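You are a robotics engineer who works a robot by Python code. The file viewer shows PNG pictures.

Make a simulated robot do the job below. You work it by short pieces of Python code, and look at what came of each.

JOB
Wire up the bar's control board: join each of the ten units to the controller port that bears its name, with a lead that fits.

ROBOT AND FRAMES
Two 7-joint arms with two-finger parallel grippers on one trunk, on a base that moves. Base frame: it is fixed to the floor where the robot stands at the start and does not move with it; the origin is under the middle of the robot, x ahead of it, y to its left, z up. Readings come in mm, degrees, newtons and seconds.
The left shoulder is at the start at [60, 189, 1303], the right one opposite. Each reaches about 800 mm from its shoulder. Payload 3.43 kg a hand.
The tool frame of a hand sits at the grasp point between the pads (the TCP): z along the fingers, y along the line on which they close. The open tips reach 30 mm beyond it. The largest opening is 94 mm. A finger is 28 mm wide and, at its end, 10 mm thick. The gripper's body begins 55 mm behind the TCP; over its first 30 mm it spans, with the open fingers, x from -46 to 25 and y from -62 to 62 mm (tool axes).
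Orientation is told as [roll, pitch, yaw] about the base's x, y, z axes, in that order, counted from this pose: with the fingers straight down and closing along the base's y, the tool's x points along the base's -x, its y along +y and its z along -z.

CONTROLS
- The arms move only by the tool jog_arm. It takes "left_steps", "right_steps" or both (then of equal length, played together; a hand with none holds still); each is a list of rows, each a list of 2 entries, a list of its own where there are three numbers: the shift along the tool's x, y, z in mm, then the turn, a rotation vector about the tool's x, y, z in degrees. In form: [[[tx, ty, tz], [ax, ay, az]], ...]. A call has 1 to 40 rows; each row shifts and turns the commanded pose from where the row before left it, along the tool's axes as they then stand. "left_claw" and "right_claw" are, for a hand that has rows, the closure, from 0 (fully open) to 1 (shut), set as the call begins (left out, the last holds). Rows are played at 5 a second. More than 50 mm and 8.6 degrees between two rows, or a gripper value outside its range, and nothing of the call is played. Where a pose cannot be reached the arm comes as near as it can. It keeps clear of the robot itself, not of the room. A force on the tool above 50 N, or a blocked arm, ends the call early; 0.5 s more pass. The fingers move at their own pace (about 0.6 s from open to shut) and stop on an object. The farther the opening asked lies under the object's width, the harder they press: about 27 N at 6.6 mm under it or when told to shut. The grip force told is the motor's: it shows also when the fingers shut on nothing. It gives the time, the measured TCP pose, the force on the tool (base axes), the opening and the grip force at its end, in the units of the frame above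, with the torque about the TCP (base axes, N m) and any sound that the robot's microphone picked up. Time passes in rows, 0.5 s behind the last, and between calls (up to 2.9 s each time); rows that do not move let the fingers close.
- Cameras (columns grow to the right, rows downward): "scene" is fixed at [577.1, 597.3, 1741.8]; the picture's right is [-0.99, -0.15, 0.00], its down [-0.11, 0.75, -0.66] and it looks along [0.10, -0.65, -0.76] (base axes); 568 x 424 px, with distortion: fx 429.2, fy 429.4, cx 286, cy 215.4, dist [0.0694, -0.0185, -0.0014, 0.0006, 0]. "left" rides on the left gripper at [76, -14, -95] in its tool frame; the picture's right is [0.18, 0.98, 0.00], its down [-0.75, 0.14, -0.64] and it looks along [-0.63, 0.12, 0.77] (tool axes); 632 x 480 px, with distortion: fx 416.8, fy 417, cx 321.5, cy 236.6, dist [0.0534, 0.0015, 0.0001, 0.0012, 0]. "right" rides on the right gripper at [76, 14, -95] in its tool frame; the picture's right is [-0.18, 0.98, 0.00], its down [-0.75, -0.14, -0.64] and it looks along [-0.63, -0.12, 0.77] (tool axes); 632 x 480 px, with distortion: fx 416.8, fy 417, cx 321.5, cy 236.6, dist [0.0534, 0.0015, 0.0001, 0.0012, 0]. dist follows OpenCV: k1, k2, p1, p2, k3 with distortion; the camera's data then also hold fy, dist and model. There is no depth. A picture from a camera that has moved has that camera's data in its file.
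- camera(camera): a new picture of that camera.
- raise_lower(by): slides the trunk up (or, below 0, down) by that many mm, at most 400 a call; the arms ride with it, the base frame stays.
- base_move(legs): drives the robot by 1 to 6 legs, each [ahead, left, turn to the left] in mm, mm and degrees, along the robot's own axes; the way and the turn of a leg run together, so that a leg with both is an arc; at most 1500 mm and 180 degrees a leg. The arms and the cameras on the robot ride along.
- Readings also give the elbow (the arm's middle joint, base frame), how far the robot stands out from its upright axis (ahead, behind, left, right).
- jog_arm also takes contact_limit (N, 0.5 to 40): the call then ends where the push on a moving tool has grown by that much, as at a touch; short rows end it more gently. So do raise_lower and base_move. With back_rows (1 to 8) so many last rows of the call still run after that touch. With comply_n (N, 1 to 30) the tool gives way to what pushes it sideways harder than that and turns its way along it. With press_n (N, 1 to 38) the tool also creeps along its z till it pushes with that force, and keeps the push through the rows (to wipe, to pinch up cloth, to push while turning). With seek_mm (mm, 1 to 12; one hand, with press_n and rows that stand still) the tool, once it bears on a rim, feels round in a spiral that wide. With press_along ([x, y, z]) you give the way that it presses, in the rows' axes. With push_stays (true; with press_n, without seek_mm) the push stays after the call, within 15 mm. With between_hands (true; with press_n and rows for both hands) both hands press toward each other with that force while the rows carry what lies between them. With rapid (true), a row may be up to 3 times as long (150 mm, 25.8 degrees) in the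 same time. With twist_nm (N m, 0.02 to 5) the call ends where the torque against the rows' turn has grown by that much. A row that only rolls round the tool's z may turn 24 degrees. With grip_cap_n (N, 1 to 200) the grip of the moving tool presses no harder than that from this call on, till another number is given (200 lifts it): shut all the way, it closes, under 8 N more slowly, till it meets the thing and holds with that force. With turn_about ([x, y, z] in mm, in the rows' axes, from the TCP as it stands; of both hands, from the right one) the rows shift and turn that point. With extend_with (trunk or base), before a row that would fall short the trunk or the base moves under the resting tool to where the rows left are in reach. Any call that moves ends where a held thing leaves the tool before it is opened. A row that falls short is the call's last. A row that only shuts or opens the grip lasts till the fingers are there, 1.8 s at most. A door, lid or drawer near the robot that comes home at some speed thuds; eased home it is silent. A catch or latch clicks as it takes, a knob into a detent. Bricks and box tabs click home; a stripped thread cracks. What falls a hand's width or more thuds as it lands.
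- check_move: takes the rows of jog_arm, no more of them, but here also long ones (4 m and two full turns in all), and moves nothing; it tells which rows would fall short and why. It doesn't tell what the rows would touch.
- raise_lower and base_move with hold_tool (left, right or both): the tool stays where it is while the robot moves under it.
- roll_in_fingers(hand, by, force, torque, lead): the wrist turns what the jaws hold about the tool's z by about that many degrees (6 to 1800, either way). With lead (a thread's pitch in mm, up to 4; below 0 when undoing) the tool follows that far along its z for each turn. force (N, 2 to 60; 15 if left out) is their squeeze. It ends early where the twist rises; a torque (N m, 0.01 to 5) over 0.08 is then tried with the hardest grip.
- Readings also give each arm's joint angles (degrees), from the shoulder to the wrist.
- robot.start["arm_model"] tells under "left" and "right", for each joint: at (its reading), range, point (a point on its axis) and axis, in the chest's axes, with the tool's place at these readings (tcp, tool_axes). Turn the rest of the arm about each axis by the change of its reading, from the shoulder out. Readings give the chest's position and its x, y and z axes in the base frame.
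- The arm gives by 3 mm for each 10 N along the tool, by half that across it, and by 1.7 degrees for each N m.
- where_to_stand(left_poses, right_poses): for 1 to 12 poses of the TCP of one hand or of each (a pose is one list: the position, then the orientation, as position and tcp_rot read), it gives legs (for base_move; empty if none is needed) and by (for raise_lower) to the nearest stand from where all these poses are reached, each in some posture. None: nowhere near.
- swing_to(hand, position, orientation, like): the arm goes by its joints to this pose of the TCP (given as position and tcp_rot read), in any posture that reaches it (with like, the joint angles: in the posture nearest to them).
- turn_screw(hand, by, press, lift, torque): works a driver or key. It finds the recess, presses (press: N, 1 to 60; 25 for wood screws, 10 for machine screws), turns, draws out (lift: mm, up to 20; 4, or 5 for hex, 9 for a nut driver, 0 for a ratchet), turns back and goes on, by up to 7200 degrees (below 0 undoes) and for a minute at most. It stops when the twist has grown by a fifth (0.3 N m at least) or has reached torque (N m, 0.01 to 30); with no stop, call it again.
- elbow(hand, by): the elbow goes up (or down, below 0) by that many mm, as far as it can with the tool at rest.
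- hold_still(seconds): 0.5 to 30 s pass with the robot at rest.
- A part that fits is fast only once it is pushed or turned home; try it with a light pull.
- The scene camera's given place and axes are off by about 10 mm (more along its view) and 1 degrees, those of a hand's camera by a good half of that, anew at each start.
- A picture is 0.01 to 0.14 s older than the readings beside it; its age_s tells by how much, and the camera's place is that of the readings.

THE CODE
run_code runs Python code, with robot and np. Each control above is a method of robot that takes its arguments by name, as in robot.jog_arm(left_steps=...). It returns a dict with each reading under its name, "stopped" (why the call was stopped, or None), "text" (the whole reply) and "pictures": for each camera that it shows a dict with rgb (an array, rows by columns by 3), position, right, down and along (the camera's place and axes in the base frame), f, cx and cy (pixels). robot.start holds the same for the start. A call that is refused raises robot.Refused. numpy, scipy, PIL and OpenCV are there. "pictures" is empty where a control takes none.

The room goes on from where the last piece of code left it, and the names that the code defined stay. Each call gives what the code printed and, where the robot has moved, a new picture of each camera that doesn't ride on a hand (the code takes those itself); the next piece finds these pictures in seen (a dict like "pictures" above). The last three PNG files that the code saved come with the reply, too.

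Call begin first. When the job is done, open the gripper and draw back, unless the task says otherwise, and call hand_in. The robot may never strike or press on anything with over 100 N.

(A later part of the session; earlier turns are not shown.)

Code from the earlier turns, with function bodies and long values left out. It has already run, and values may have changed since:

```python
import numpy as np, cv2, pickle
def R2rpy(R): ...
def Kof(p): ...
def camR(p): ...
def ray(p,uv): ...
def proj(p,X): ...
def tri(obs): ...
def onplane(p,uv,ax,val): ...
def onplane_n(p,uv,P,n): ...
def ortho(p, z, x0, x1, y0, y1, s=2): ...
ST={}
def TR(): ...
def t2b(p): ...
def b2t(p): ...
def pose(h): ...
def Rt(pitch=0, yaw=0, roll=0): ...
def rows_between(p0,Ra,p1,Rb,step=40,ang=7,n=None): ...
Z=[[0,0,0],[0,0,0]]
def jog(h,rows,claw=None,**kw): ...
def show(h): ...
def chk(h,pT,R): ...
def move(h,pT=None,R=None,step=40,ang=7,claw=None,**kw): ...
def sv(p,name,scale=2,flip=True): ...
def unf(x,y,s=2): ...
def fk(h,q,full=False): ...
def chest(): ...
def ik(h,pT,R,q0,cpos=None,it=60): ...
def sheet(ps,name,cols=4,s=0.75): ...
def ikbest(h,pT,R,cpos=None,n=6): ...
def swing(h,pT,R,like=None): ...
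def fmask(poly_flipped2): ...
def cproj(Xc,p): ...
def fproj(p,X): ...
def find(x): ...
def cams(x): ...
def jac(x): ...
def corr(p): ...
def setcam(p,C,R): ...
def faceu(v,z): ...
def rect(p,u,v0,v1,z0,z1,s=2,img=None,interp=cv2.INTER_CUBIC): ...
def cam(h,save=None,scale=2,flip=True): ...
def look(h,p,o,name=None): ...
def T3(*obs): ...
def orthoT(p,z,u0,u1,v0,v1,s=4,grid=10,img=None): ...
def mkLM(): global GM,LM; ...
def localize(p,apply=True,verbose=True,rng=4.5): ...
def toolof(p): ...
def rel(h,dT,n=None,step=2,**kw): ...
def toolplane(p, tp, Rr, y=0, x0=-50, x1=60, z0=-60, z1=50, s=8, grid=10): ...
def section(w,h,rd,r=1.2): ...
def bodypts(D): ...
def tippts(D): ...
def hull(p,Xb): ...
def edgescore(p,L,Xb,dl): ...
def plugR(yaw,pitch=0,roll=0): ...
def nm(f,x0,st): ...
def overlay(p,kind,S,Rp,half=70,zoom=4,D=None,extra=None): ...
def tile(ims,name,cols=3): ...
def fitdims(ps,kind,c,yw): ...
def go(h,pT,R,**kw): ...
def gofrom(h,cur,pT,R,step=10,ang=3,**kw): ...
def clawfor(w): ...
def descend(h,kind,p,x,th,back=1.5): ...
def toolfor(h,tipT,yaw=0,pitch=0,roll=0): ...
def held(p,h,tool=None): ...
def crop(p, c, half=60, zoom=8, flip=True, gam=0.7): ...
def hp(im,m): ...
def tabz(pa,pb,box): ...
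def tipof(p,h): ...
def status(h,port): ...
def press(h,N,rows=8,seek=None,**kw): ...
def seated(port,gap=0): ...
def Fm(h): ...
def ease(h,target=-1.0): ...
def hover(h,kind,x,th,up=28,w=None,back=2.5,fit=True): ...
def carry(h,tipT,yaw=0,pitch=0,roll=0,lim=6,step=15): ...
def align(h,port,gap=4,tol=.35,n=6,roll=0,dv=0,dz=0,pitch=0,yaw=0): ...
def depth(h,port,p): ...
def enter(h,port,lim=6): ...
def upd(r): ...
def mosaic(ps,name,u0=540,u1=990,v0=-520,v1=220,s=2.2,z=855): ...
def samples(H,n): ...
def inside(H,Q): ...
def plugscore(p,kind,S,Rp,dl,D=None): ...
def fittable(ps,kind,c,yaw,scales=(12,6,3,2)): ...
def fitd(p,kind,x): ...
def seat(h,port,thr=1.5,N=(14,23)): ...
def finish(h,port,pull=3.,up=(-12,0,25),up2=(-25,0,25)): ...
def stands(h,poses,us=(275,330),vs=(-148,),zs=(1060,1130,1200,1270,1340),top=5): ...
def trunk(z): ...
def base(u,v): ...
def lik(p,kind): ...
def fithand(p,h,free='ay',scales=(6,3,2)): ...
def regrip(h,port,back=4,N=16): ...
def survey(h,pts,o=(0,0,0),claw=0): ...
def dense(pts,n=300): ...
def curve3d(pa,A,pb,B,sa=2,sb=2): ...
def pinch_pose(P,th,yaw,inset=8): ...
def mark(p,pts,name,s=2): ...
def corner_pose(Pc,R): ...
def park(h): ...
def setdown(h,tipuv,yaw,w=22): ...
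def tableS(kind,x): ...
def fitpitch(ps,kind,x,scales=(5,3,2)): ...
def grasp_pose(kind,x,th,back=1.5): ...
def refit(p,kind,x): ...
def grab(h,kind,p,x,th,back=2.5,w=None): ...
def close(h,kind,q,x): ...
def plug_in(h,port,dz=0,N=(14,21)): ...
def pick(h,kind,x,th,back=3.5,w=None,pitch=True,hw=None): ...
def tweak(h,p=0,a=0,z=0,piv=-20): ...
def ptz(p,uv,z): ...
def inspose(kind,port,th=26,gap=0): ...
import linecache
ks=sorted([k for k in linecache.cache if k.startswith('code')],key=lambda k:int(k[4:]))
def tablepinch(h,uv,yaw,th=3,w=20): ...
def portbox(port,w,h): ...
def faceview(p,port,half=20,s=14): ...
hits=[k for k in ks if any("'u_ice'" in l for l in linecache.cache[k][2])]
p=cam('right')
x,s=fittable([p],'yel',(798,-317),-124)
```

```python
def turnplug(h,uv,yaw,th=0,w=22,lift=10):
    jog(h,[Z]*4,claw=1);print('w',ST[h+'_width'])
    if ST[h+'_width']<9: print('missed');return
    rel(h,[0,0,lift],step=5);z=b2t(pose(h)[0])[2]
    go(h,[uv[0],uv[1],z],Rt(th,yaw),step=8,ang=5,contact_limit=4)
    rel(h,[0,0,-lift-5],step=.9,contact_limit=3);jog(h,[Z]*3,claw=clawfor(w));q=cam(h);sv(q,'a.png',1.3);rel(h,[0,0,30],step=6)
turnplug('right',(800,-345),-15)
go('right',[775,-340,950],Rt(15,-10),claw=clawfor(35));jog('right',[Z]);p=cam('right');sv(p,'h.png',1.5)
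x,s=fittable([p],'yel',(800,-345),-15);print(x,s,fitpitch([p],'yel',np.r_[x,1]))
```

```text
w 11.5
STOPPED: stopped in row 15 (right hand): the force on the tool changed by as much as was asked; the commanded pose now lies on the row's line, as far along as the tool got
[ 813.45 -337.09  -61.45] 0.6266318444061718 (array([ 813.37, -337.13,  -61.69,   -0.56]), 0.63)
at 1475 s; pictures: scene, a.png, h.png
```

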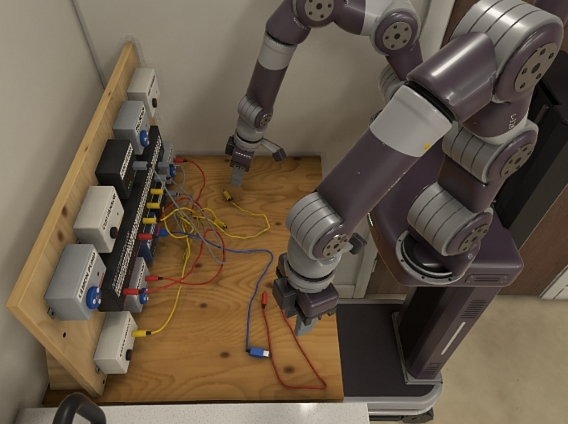

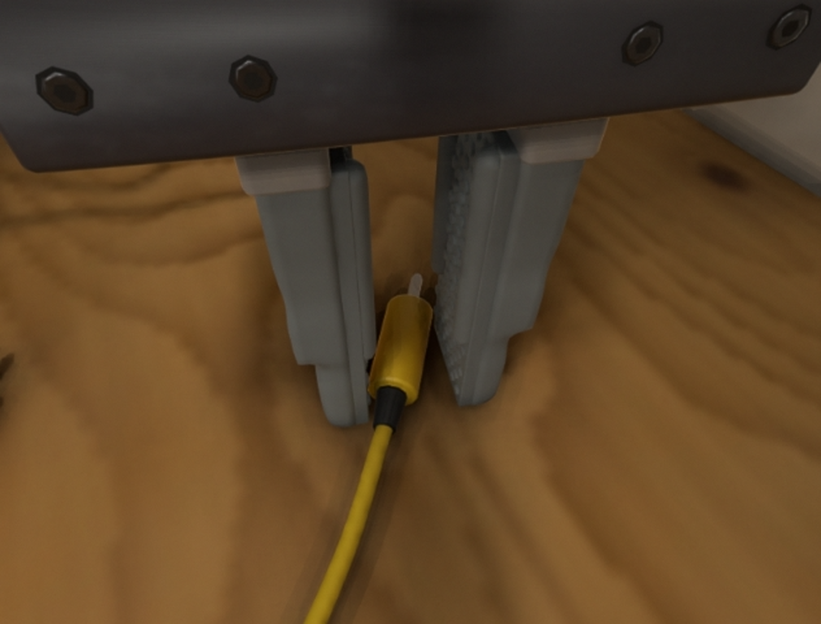

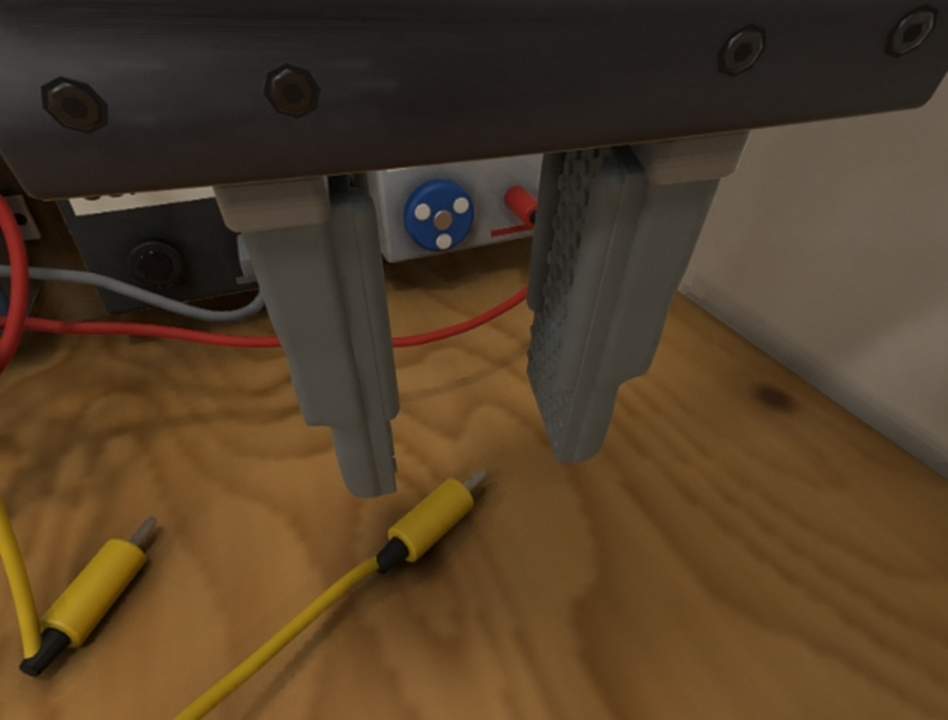

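```python
YR=x;g,R=grasp_pose('yel',YR,26,3.5)
stands('right',[(g,R),(g+[0,0,60],R)],us=(327,),vs=(-164,),zs=(1060,1110,1160,1190,1230))
print(chk('right',g+[0,0,60],R));print(chk('right',g,R))
```

```text
23 (327, -164, 1230) [-16.  38.  61.  57. -56.  31. 128.] [-16.  29.  54.  69. -53.  32. 124.]
21 (327, -164, 1190) [-16.  32.  57.  66. -54.  32. 126.] [-16.  25.  49.  76. -50.  34. 120.]
19 (327, -164, 1160) [-16.  28.  53.  71. -52.  33. 123.] [-16.  22.  45.  80. -47.  36. 117.]
15 (327, -164, 1110) [-16.  23.  47.  79. -48.  35. 118.] [-16.  18.  39.  86. -42.  40. 111.]
10 (327, -164, 1060) [-16.  19.  40.  85. -43.  39. 112.] [-16.  14.  33.  88. -37.  45. 105.]
every row is in reach
every row is in reach
at 1478 s; pictures: scene
```

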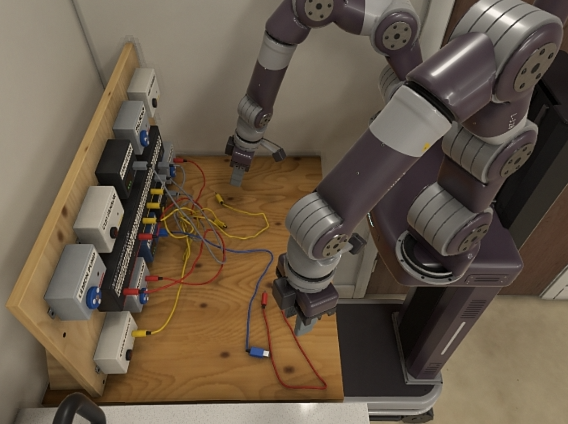

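```python
go('right',g+[0,0,70],R,claw=clawfor(28));jog('right',[Z]);p=cam('right');x,s=fittable([p],'yel',YR[:2],YR[2]);print(x,s,b2t(ST['right_elbow']))
q3=pick('right','yel',x,26,hw=28)
if q3 is not None: sv(q3,'h.png',1.5)
```

```text
[ 816.23 -330.56  -78.21] 0.029541964841068278 [ 586.7  -296.73 1342.4 ]
fit [ 818.4  -323.39  -63.02] 0.03 [ 819.25 -323.56  -68.58    4.65] 0.03 [-18.4, 31.1, 56.2, 58.2, -38.8, 44.2, 126.7]
poor fit
at 1486 s; pictures: scene, h.png, fit.png
```

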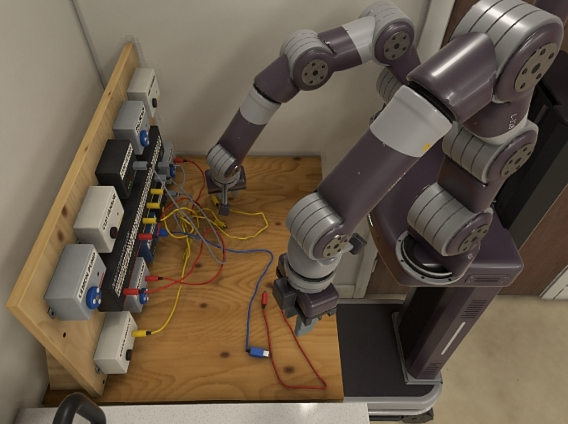

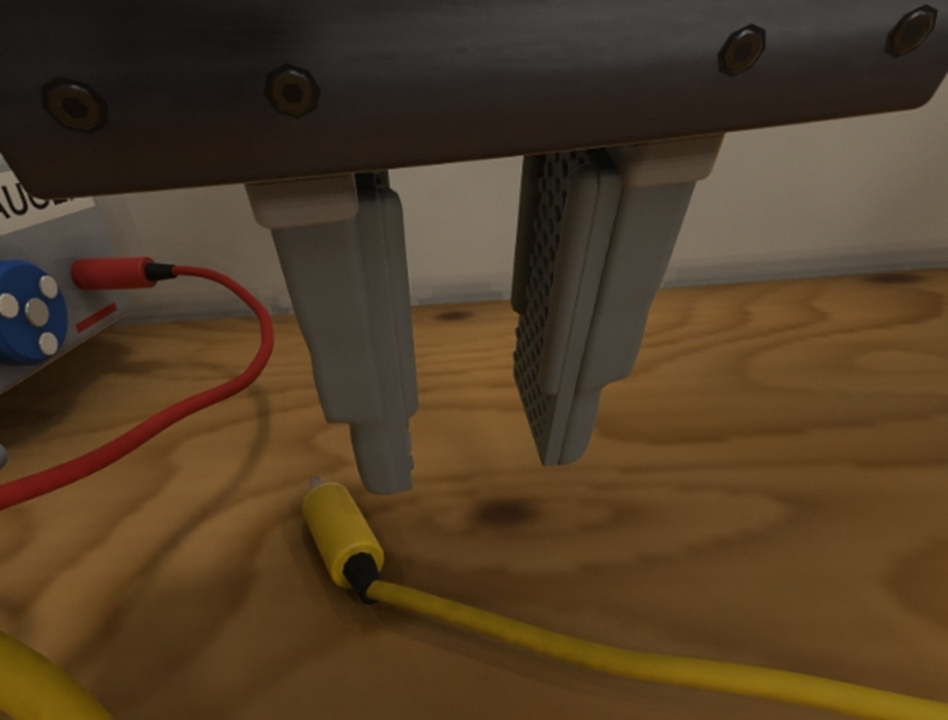

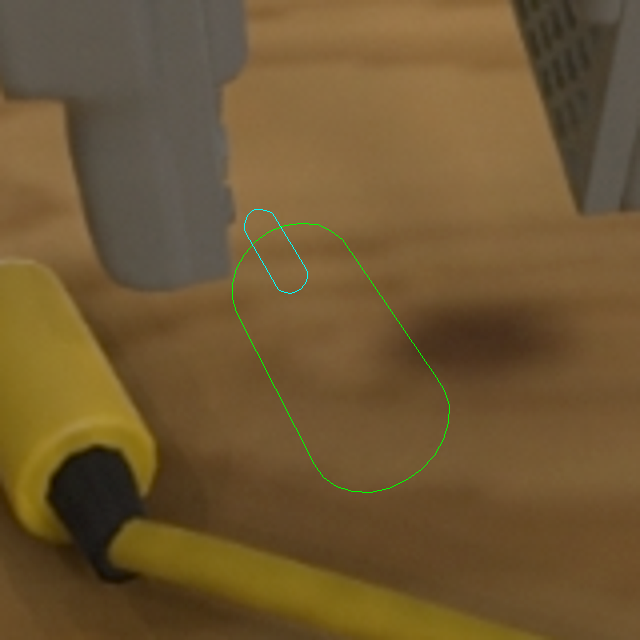

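```python
upd(robot.hold_still(seconds=2));p=cam('right');sv(p,'h.png',2)
c=ptz(p,(343*2/1.5,535*2/1.5),856.3);print(c)
x,s=fittable([p],'yel',c[:2],-65);print(x,s);overlay(p,'yel',*tableS('yel',x),half=80).save('fit.png')
```

```text
[ 846.16 -319.68  856.3 ]
[ 846.99 -320.44  -60.17] 0.5417658927995984
at 1488 s; pictures: scene, h.png, fit.png
```

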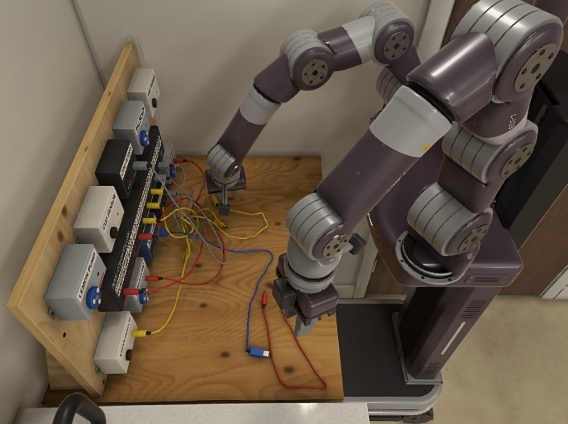

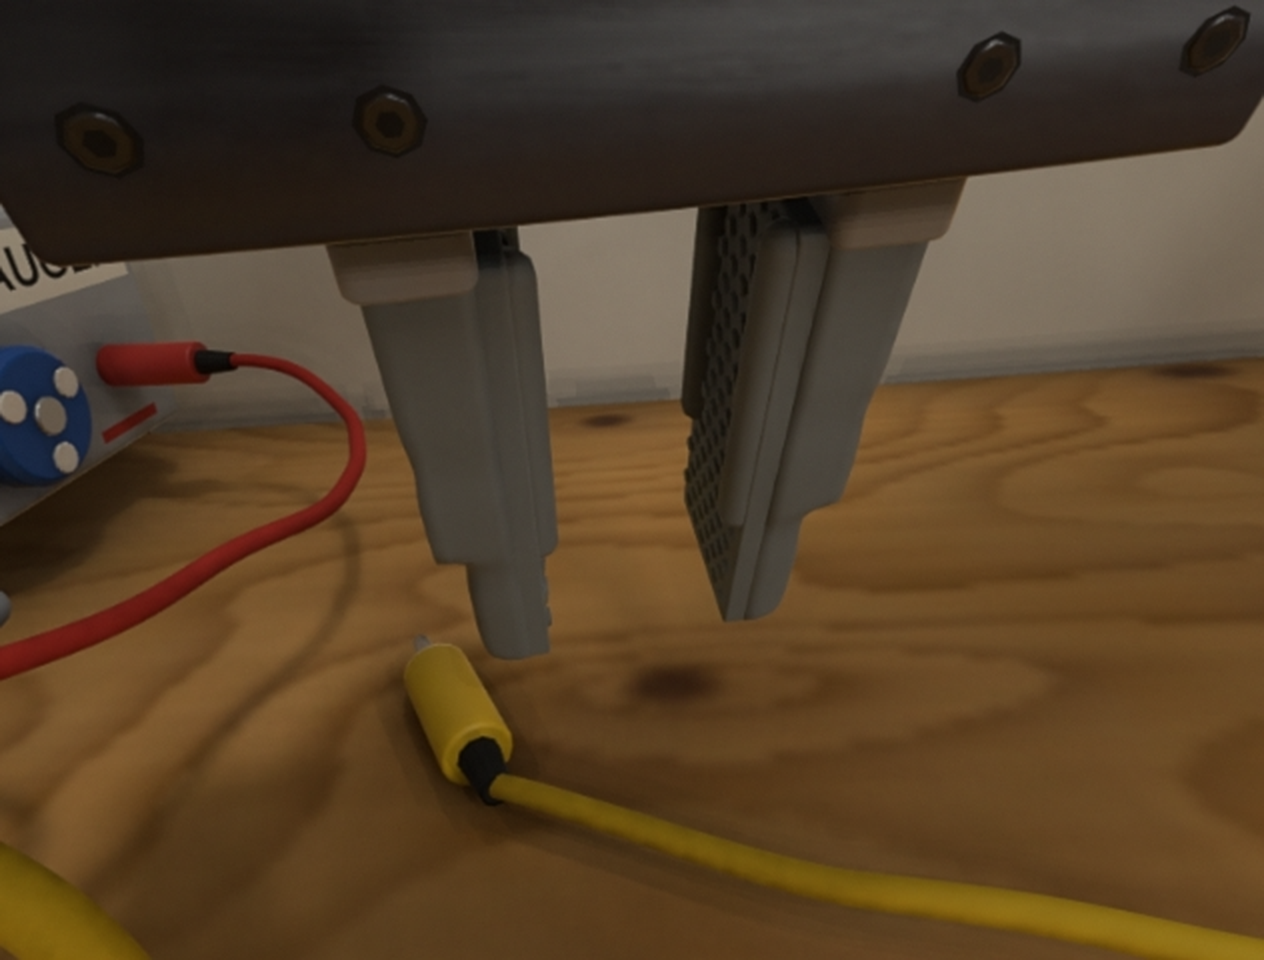

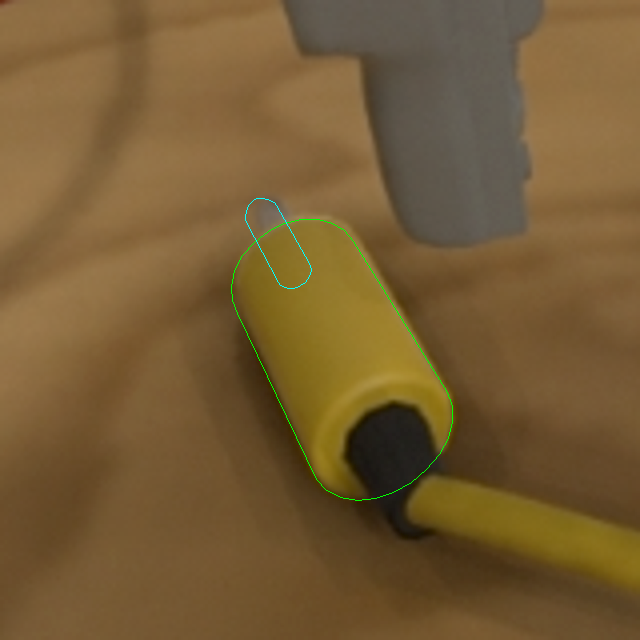

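```python
YR=x;g,R=grasp_pose('yel',YR,26,3.5);go('right',g+[-3,5,45],R,step=10,contact_limit=4)
q3=pick('right','yel',x,26,hw=28)
if q3 is not None: sv(q3,'h.png',1.5)
```

```text
fit [ 847.03 -319.29  -60.78] 0.53 [ 846.99 -319.18  -60.79    0.25] 0.53 [-18.1, 31.1, 55.8, 58.4, -44.5, 37.5, 114.8]
 fit2 [ 847.33 -319.94  -60.39] 0.56
 touch True [ 838.85 -306.09  883.82] want [ 839.22 -307.19  882.9 ] read z 883.7
 at touch [ 846.63 -319.74  -61.66] 0.64 dz -1.0 S [-15.25  -0.12  36.89] pitch fit (array([ 846.32, -318.94,  -61.67,    1.31]), 0.66)
 width 11.5 26.7 theta 26.0 corner ahead of shoulder -4.1
 F [0.95 0.25 0.7 ] 11.2 in hand ({'a': np.float64(0.19), 'y': np.float64(0.24), 'p': np.float64(-1.91)}, 0.48)
at 1498 s; pictures: scene, fit.png, h.png
```

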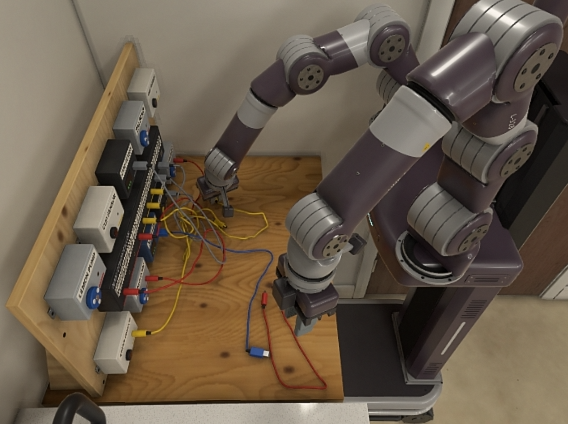

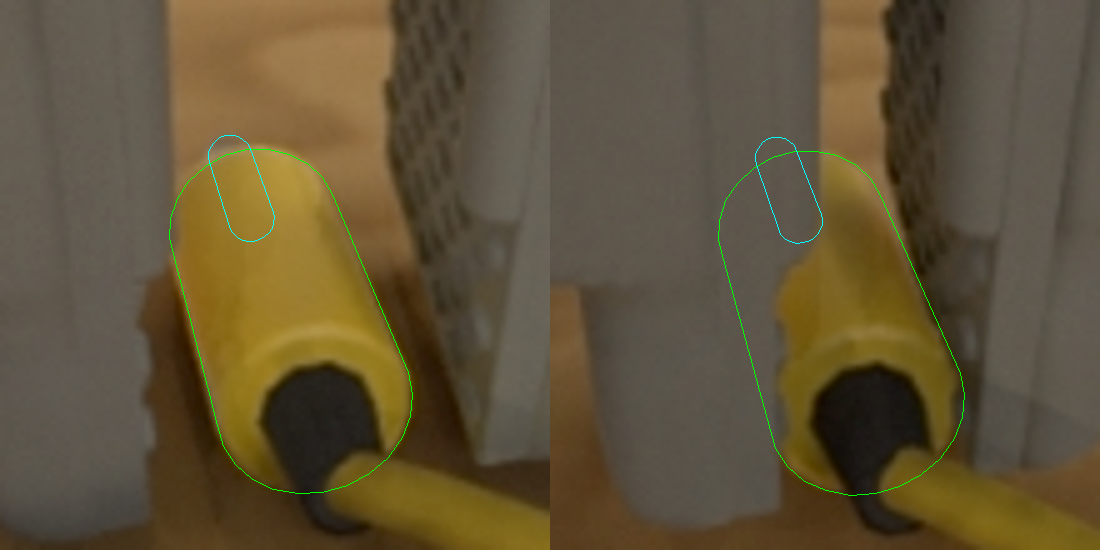

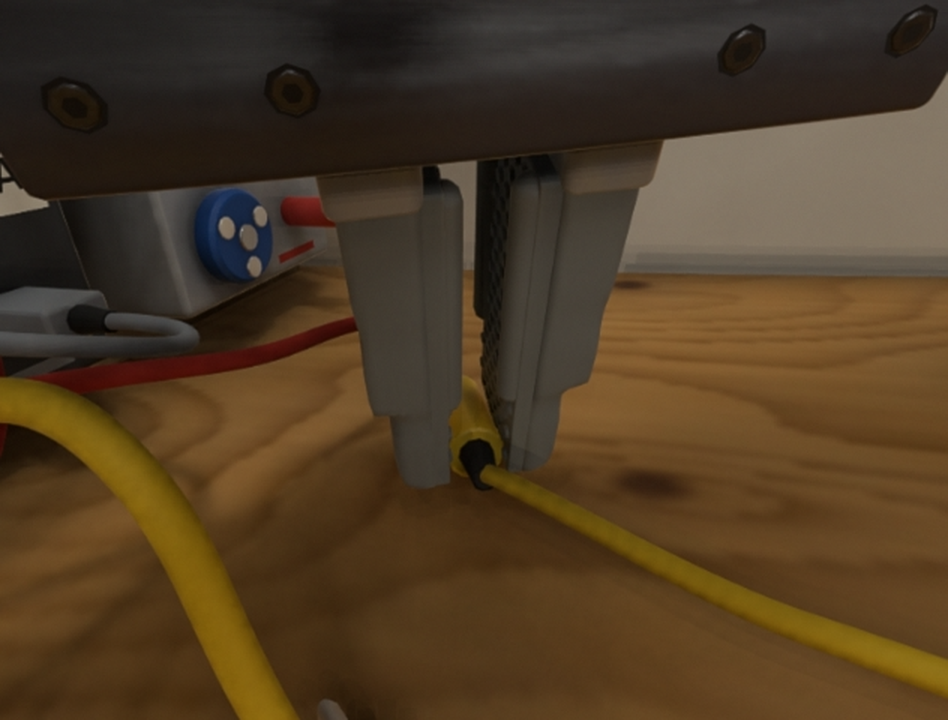

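```python
carry('right',[830,-350,930],-30,-6,lim=3)
carry('right',[800,-350,990],0,-10,lim=3)
r=upd(robot.raise_lower(by=90,contact_limit=3));print(r['stopped']);show('right')
go('left',[740,-40,1100],Rt(10,-25),claw=0);jog('left',[Z]);pl=cam('left');sv(pl,'a.png',2)
p=cam('right');sv(p,'h.png',1.5)
```

```text
carried F [0.87 0.37 0.  ] w 11.2 j [-9.4, 12.5, 53.7, 85.0, -43.3, 18.1, 79.3]
 carried F [ 0.17  1.09 -0.1 ] w 11.2 j [-0.3, 17.1, 18.9, 118.2, 1.3, 9.7, -1.2]
None
right T [ 761.18 -352.82 1112.  ] rpyT [  0.2 -16.1   0. ] F [-0.09  0.72 -0.3 ] w 11.2 g 27.1 j [-0.4, 18.8, 15.9, 119.9, 1.1, 9.2, -0.9] t 1512.1
at 1514 s; pictures: scene, a.png, h.png
```

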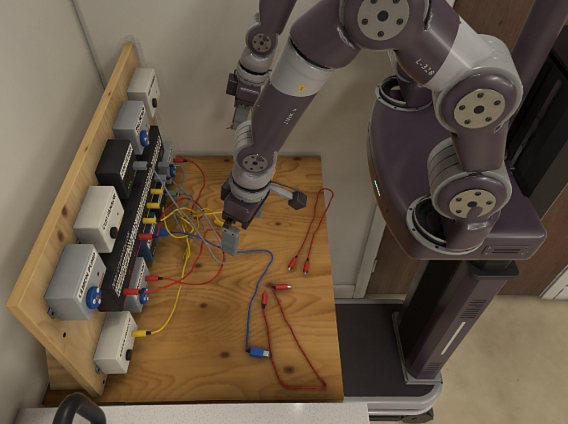

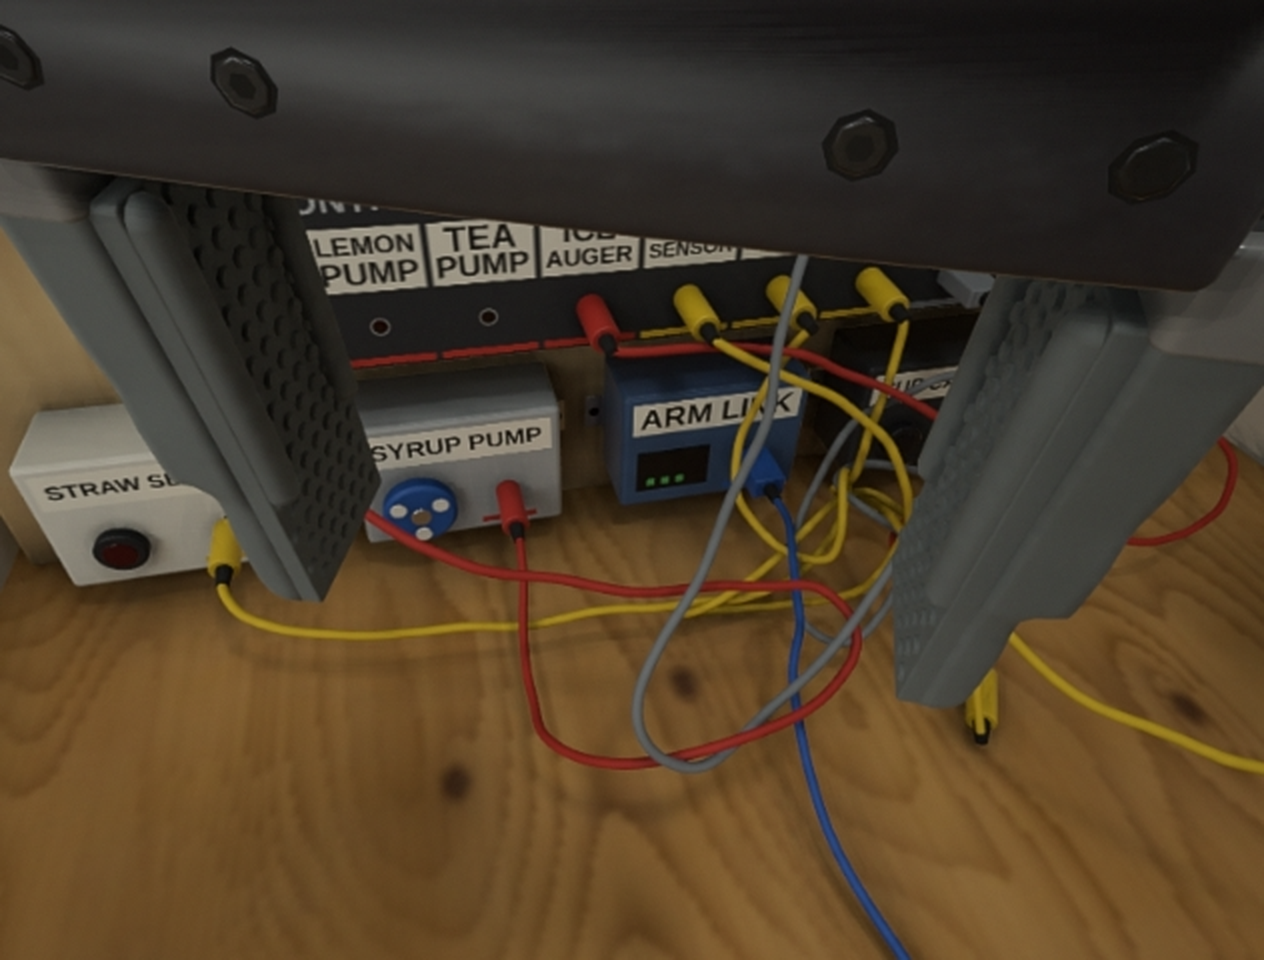

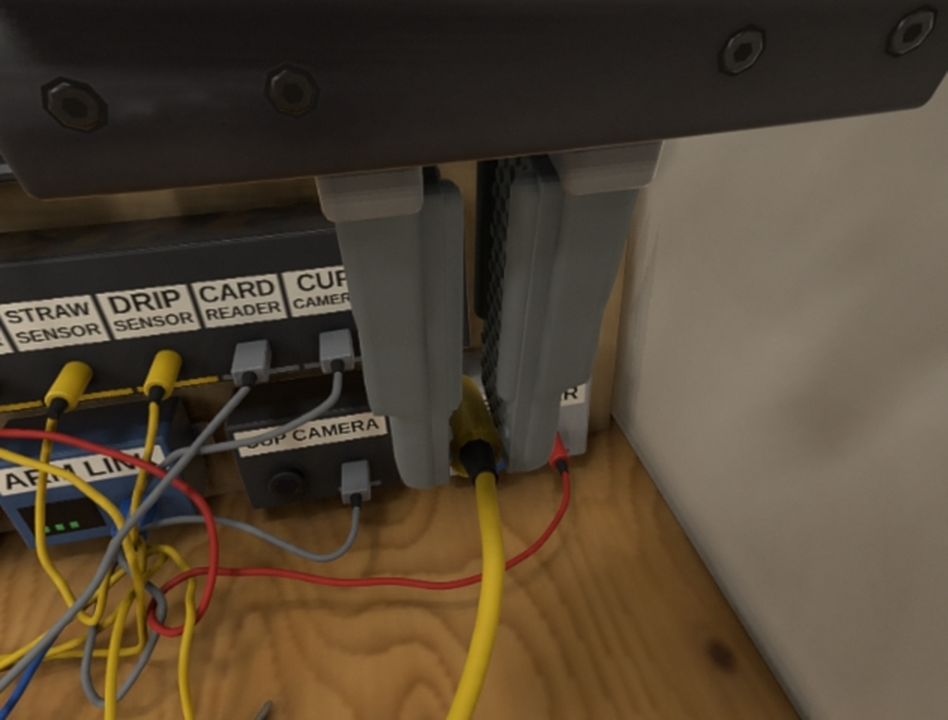

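```python
go('left',[800,-130,1060],Rt(8,-25),claw=0);jog('left',[Z]);pl0=cam('left');localize(pl0,verbose=False)
F0=Fm('right')
carry('right',[860,-420,1119],0,-8,lim=2.5);print(Fm('right')-F0)
carry('right',[930,-437,1119],0,0,lim=2.5);print(Fm('right')-F0,b2t(ST['right_elbow']))
pl=cam('left');localize(pl,verbose=False);sv(pl0,'b.png',2);sv(pl,'a.png',2);p=cam('right');sv(p,'h.png',1.5)
```

```text
carried F [ 0.36 -0.26  0.  ] w 11.2 j [9.7, 22.9, 10.6, 107.5, 8.0, 21.4, -16.5]
[ 0.13 -0.5  -0.35]
 carried F [0.28 0.46 0.3 ] w 11.2 j [11.1, 30.7, 11.1, 96.8, 18.3, 16.5, -28.1]
[-0.06 -0.33 -0.12] [ 592.31 -394.92 1510.8 ]
at 1527 s; pictures: scene, b.png, a.png, h.png
```

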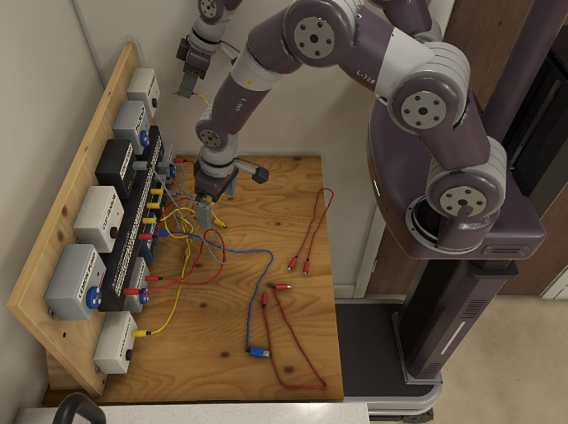

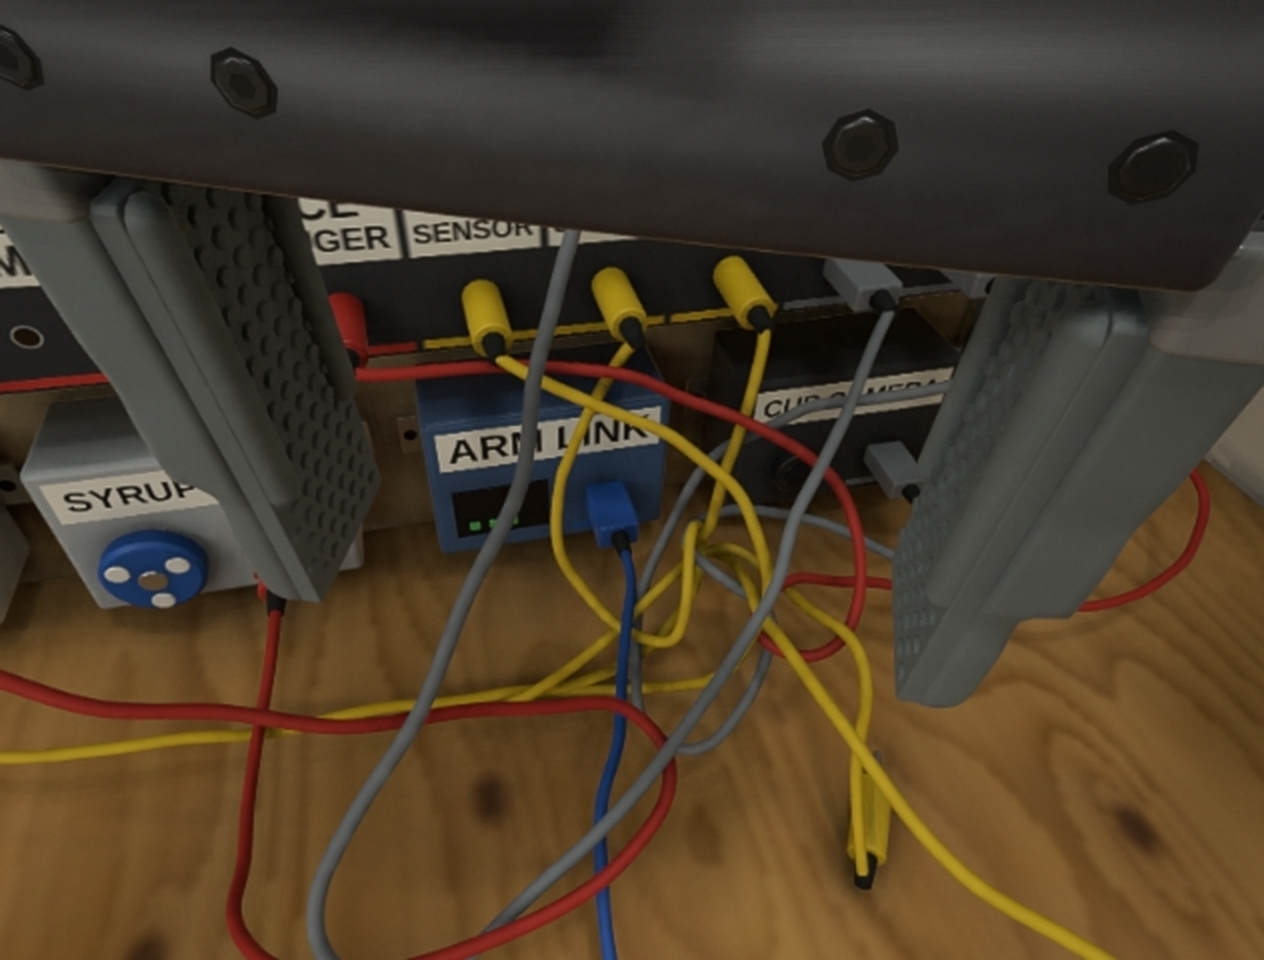

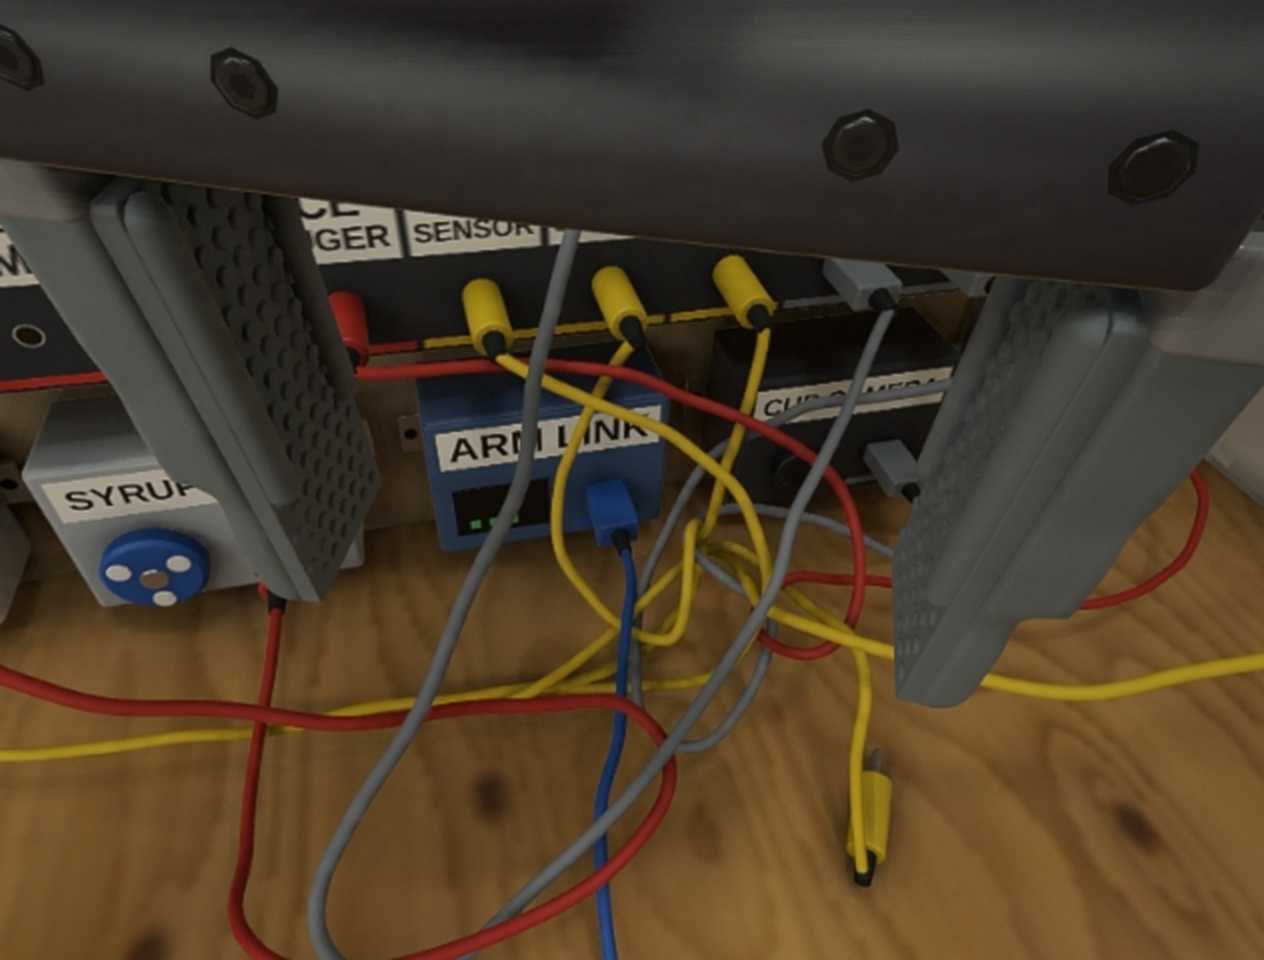

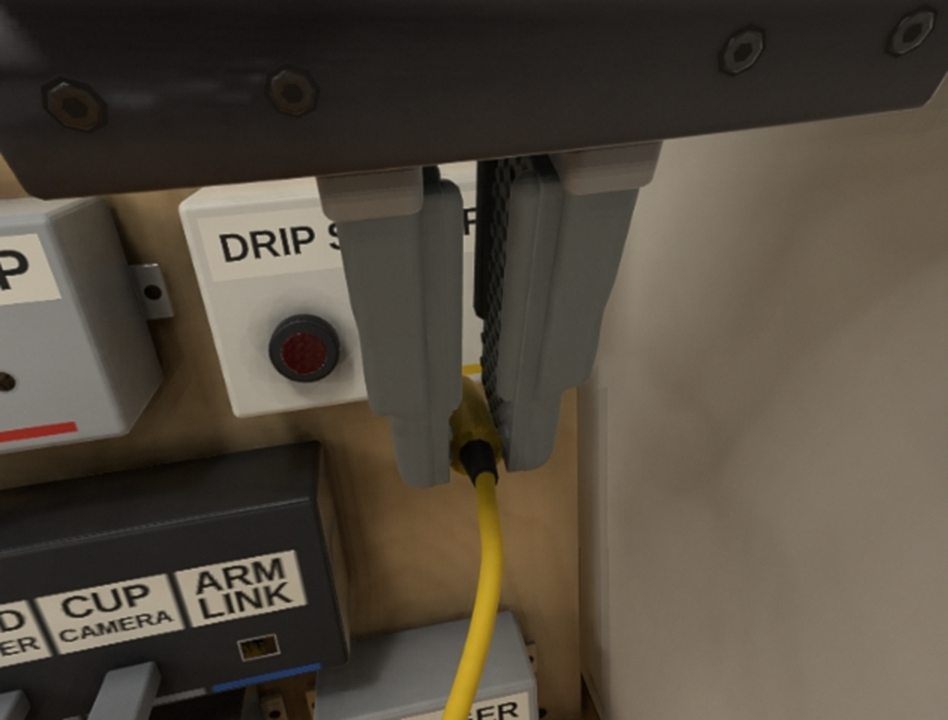

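```python
ims=[]
K=np.array([895,-205,900.])
def kcrop(p,half=85,zoom=6):
    c=fproj(p,t2b(K)[None])[0];return crop(p,(int(c[0]),int(c[1])),half=half,zoom=zoom)
kp=[]
for i,(pt,o) in enumerate((([815,-205,1015],(5,5)),([810,-235,1010],(5,20)),([800,-190,965],(12,0)))):
    try:
        go('left',pt,Rt(*o),step=15,contact_limit=3);jog('left',[Z]);p=cam('left');localize(p,verbose=False);kp.append(p);kcrop(p).save('abc'[i]+'.png')
    except Exception as e: print(i,e)
```

```text
at 1537 s; pictures: scene, a.png, b.png, c.png
```

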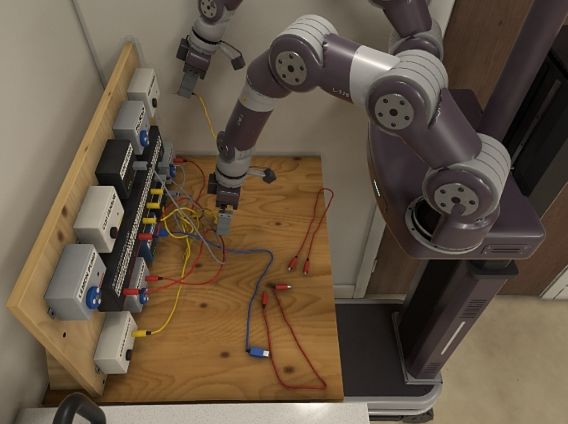

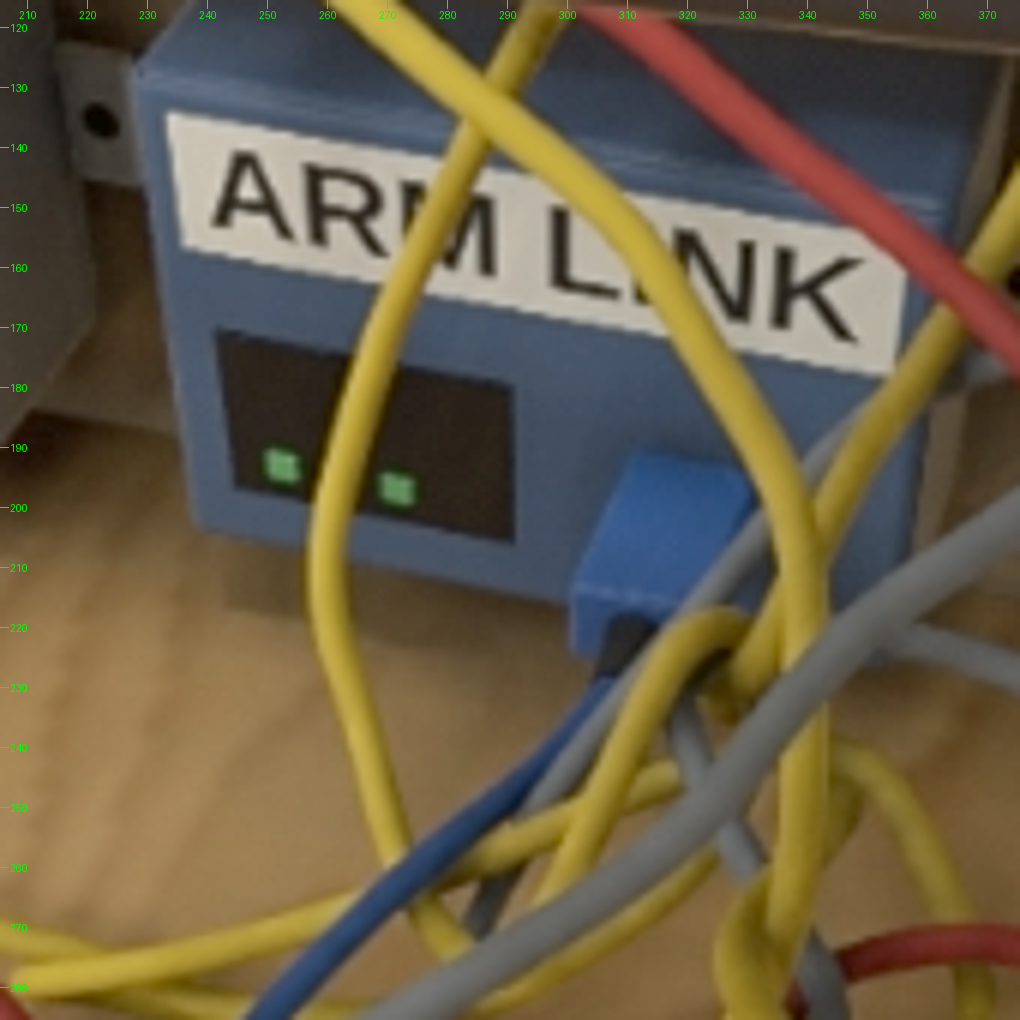

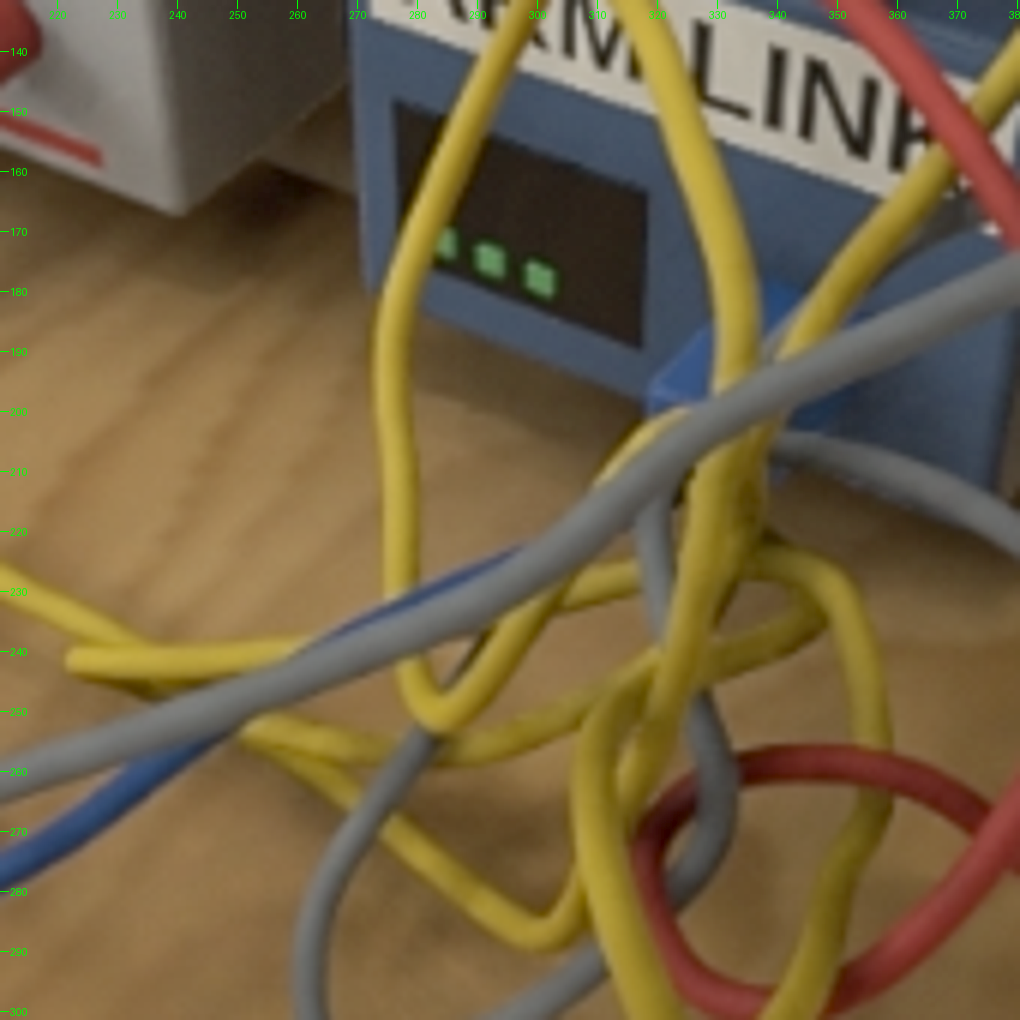

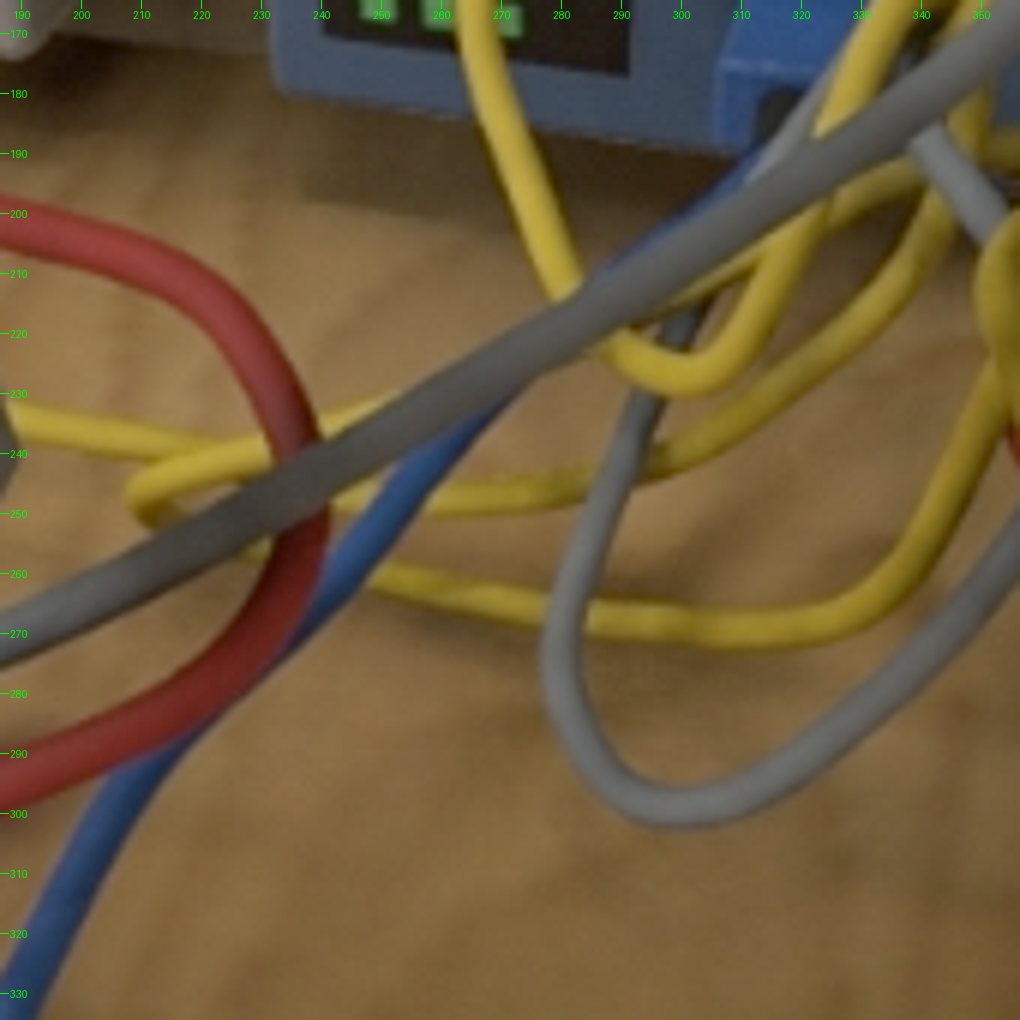

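```python
go('left',[760,-130,1040],Rt(5,0));go('left',[690,60,1120],Rt(5,10))
ok=plug_in('right','u_drip');print(ok);show('right')
```

```text
carried F [-0.03 -0.2   0.7 ] w 11.2 j [10.8, 34.9, 9.2, 91.5, 15.3, 19.2, -24.7]
 tip err [-12.43   0.65  -1.21] ypr [0.2  0.29 0.01] n 43
 tip err [ 0.16 -0.95 -1.35] ypr [ 0.04 -0.16 -0.03] n 30
 tip err [ 0.4  -0.4  -0.34] ypr [ 0.01 -0.09 -0.01] n 31
 in hand {'a': np.float64(-0.23), 'y': np.float64(0.48), 'p': np.float64(-7.51)} 0.21 [10.5, 37.5, 7.7, 87.9, 12.7, 21.8, -21.6]
 tip-port [ 7.43 -0.25  0.28] ypr [-0.04 -0.58  0.02] n 15 F [-1.02 -0.04 -0.6 ] w 11.3
  [sound] 1549.0 heard: snap
 press 14 ['heard: snap']
 tip-port [11.89 -0.12 -0.23] ypr [-0.02 -1.18  0.05] n 13 F [-8.67  0.26  0.2 ] w 11.2
 press 21 []
 tip-port [13.4  -0.07 -0.68] ypr [ 0.02 -1.92  0.1 ] n 13 F [-19.39   0.34   1.5 ] w 11.2
 torque [-0.05, 0.52, -0.04]
True
right T [ 941.93 -439.56 1147.9 ] rpyT [  0.1 -24.1   0. ] F [-19.39   0.34   1.5 ] w 11.2 g 27.0 j [10.0, 43.2, 5.0, 80.2, 8.9, 28.3, -17.2] t 1551.0
at 1551 s; pictures: scene, h.png, seat.png
```

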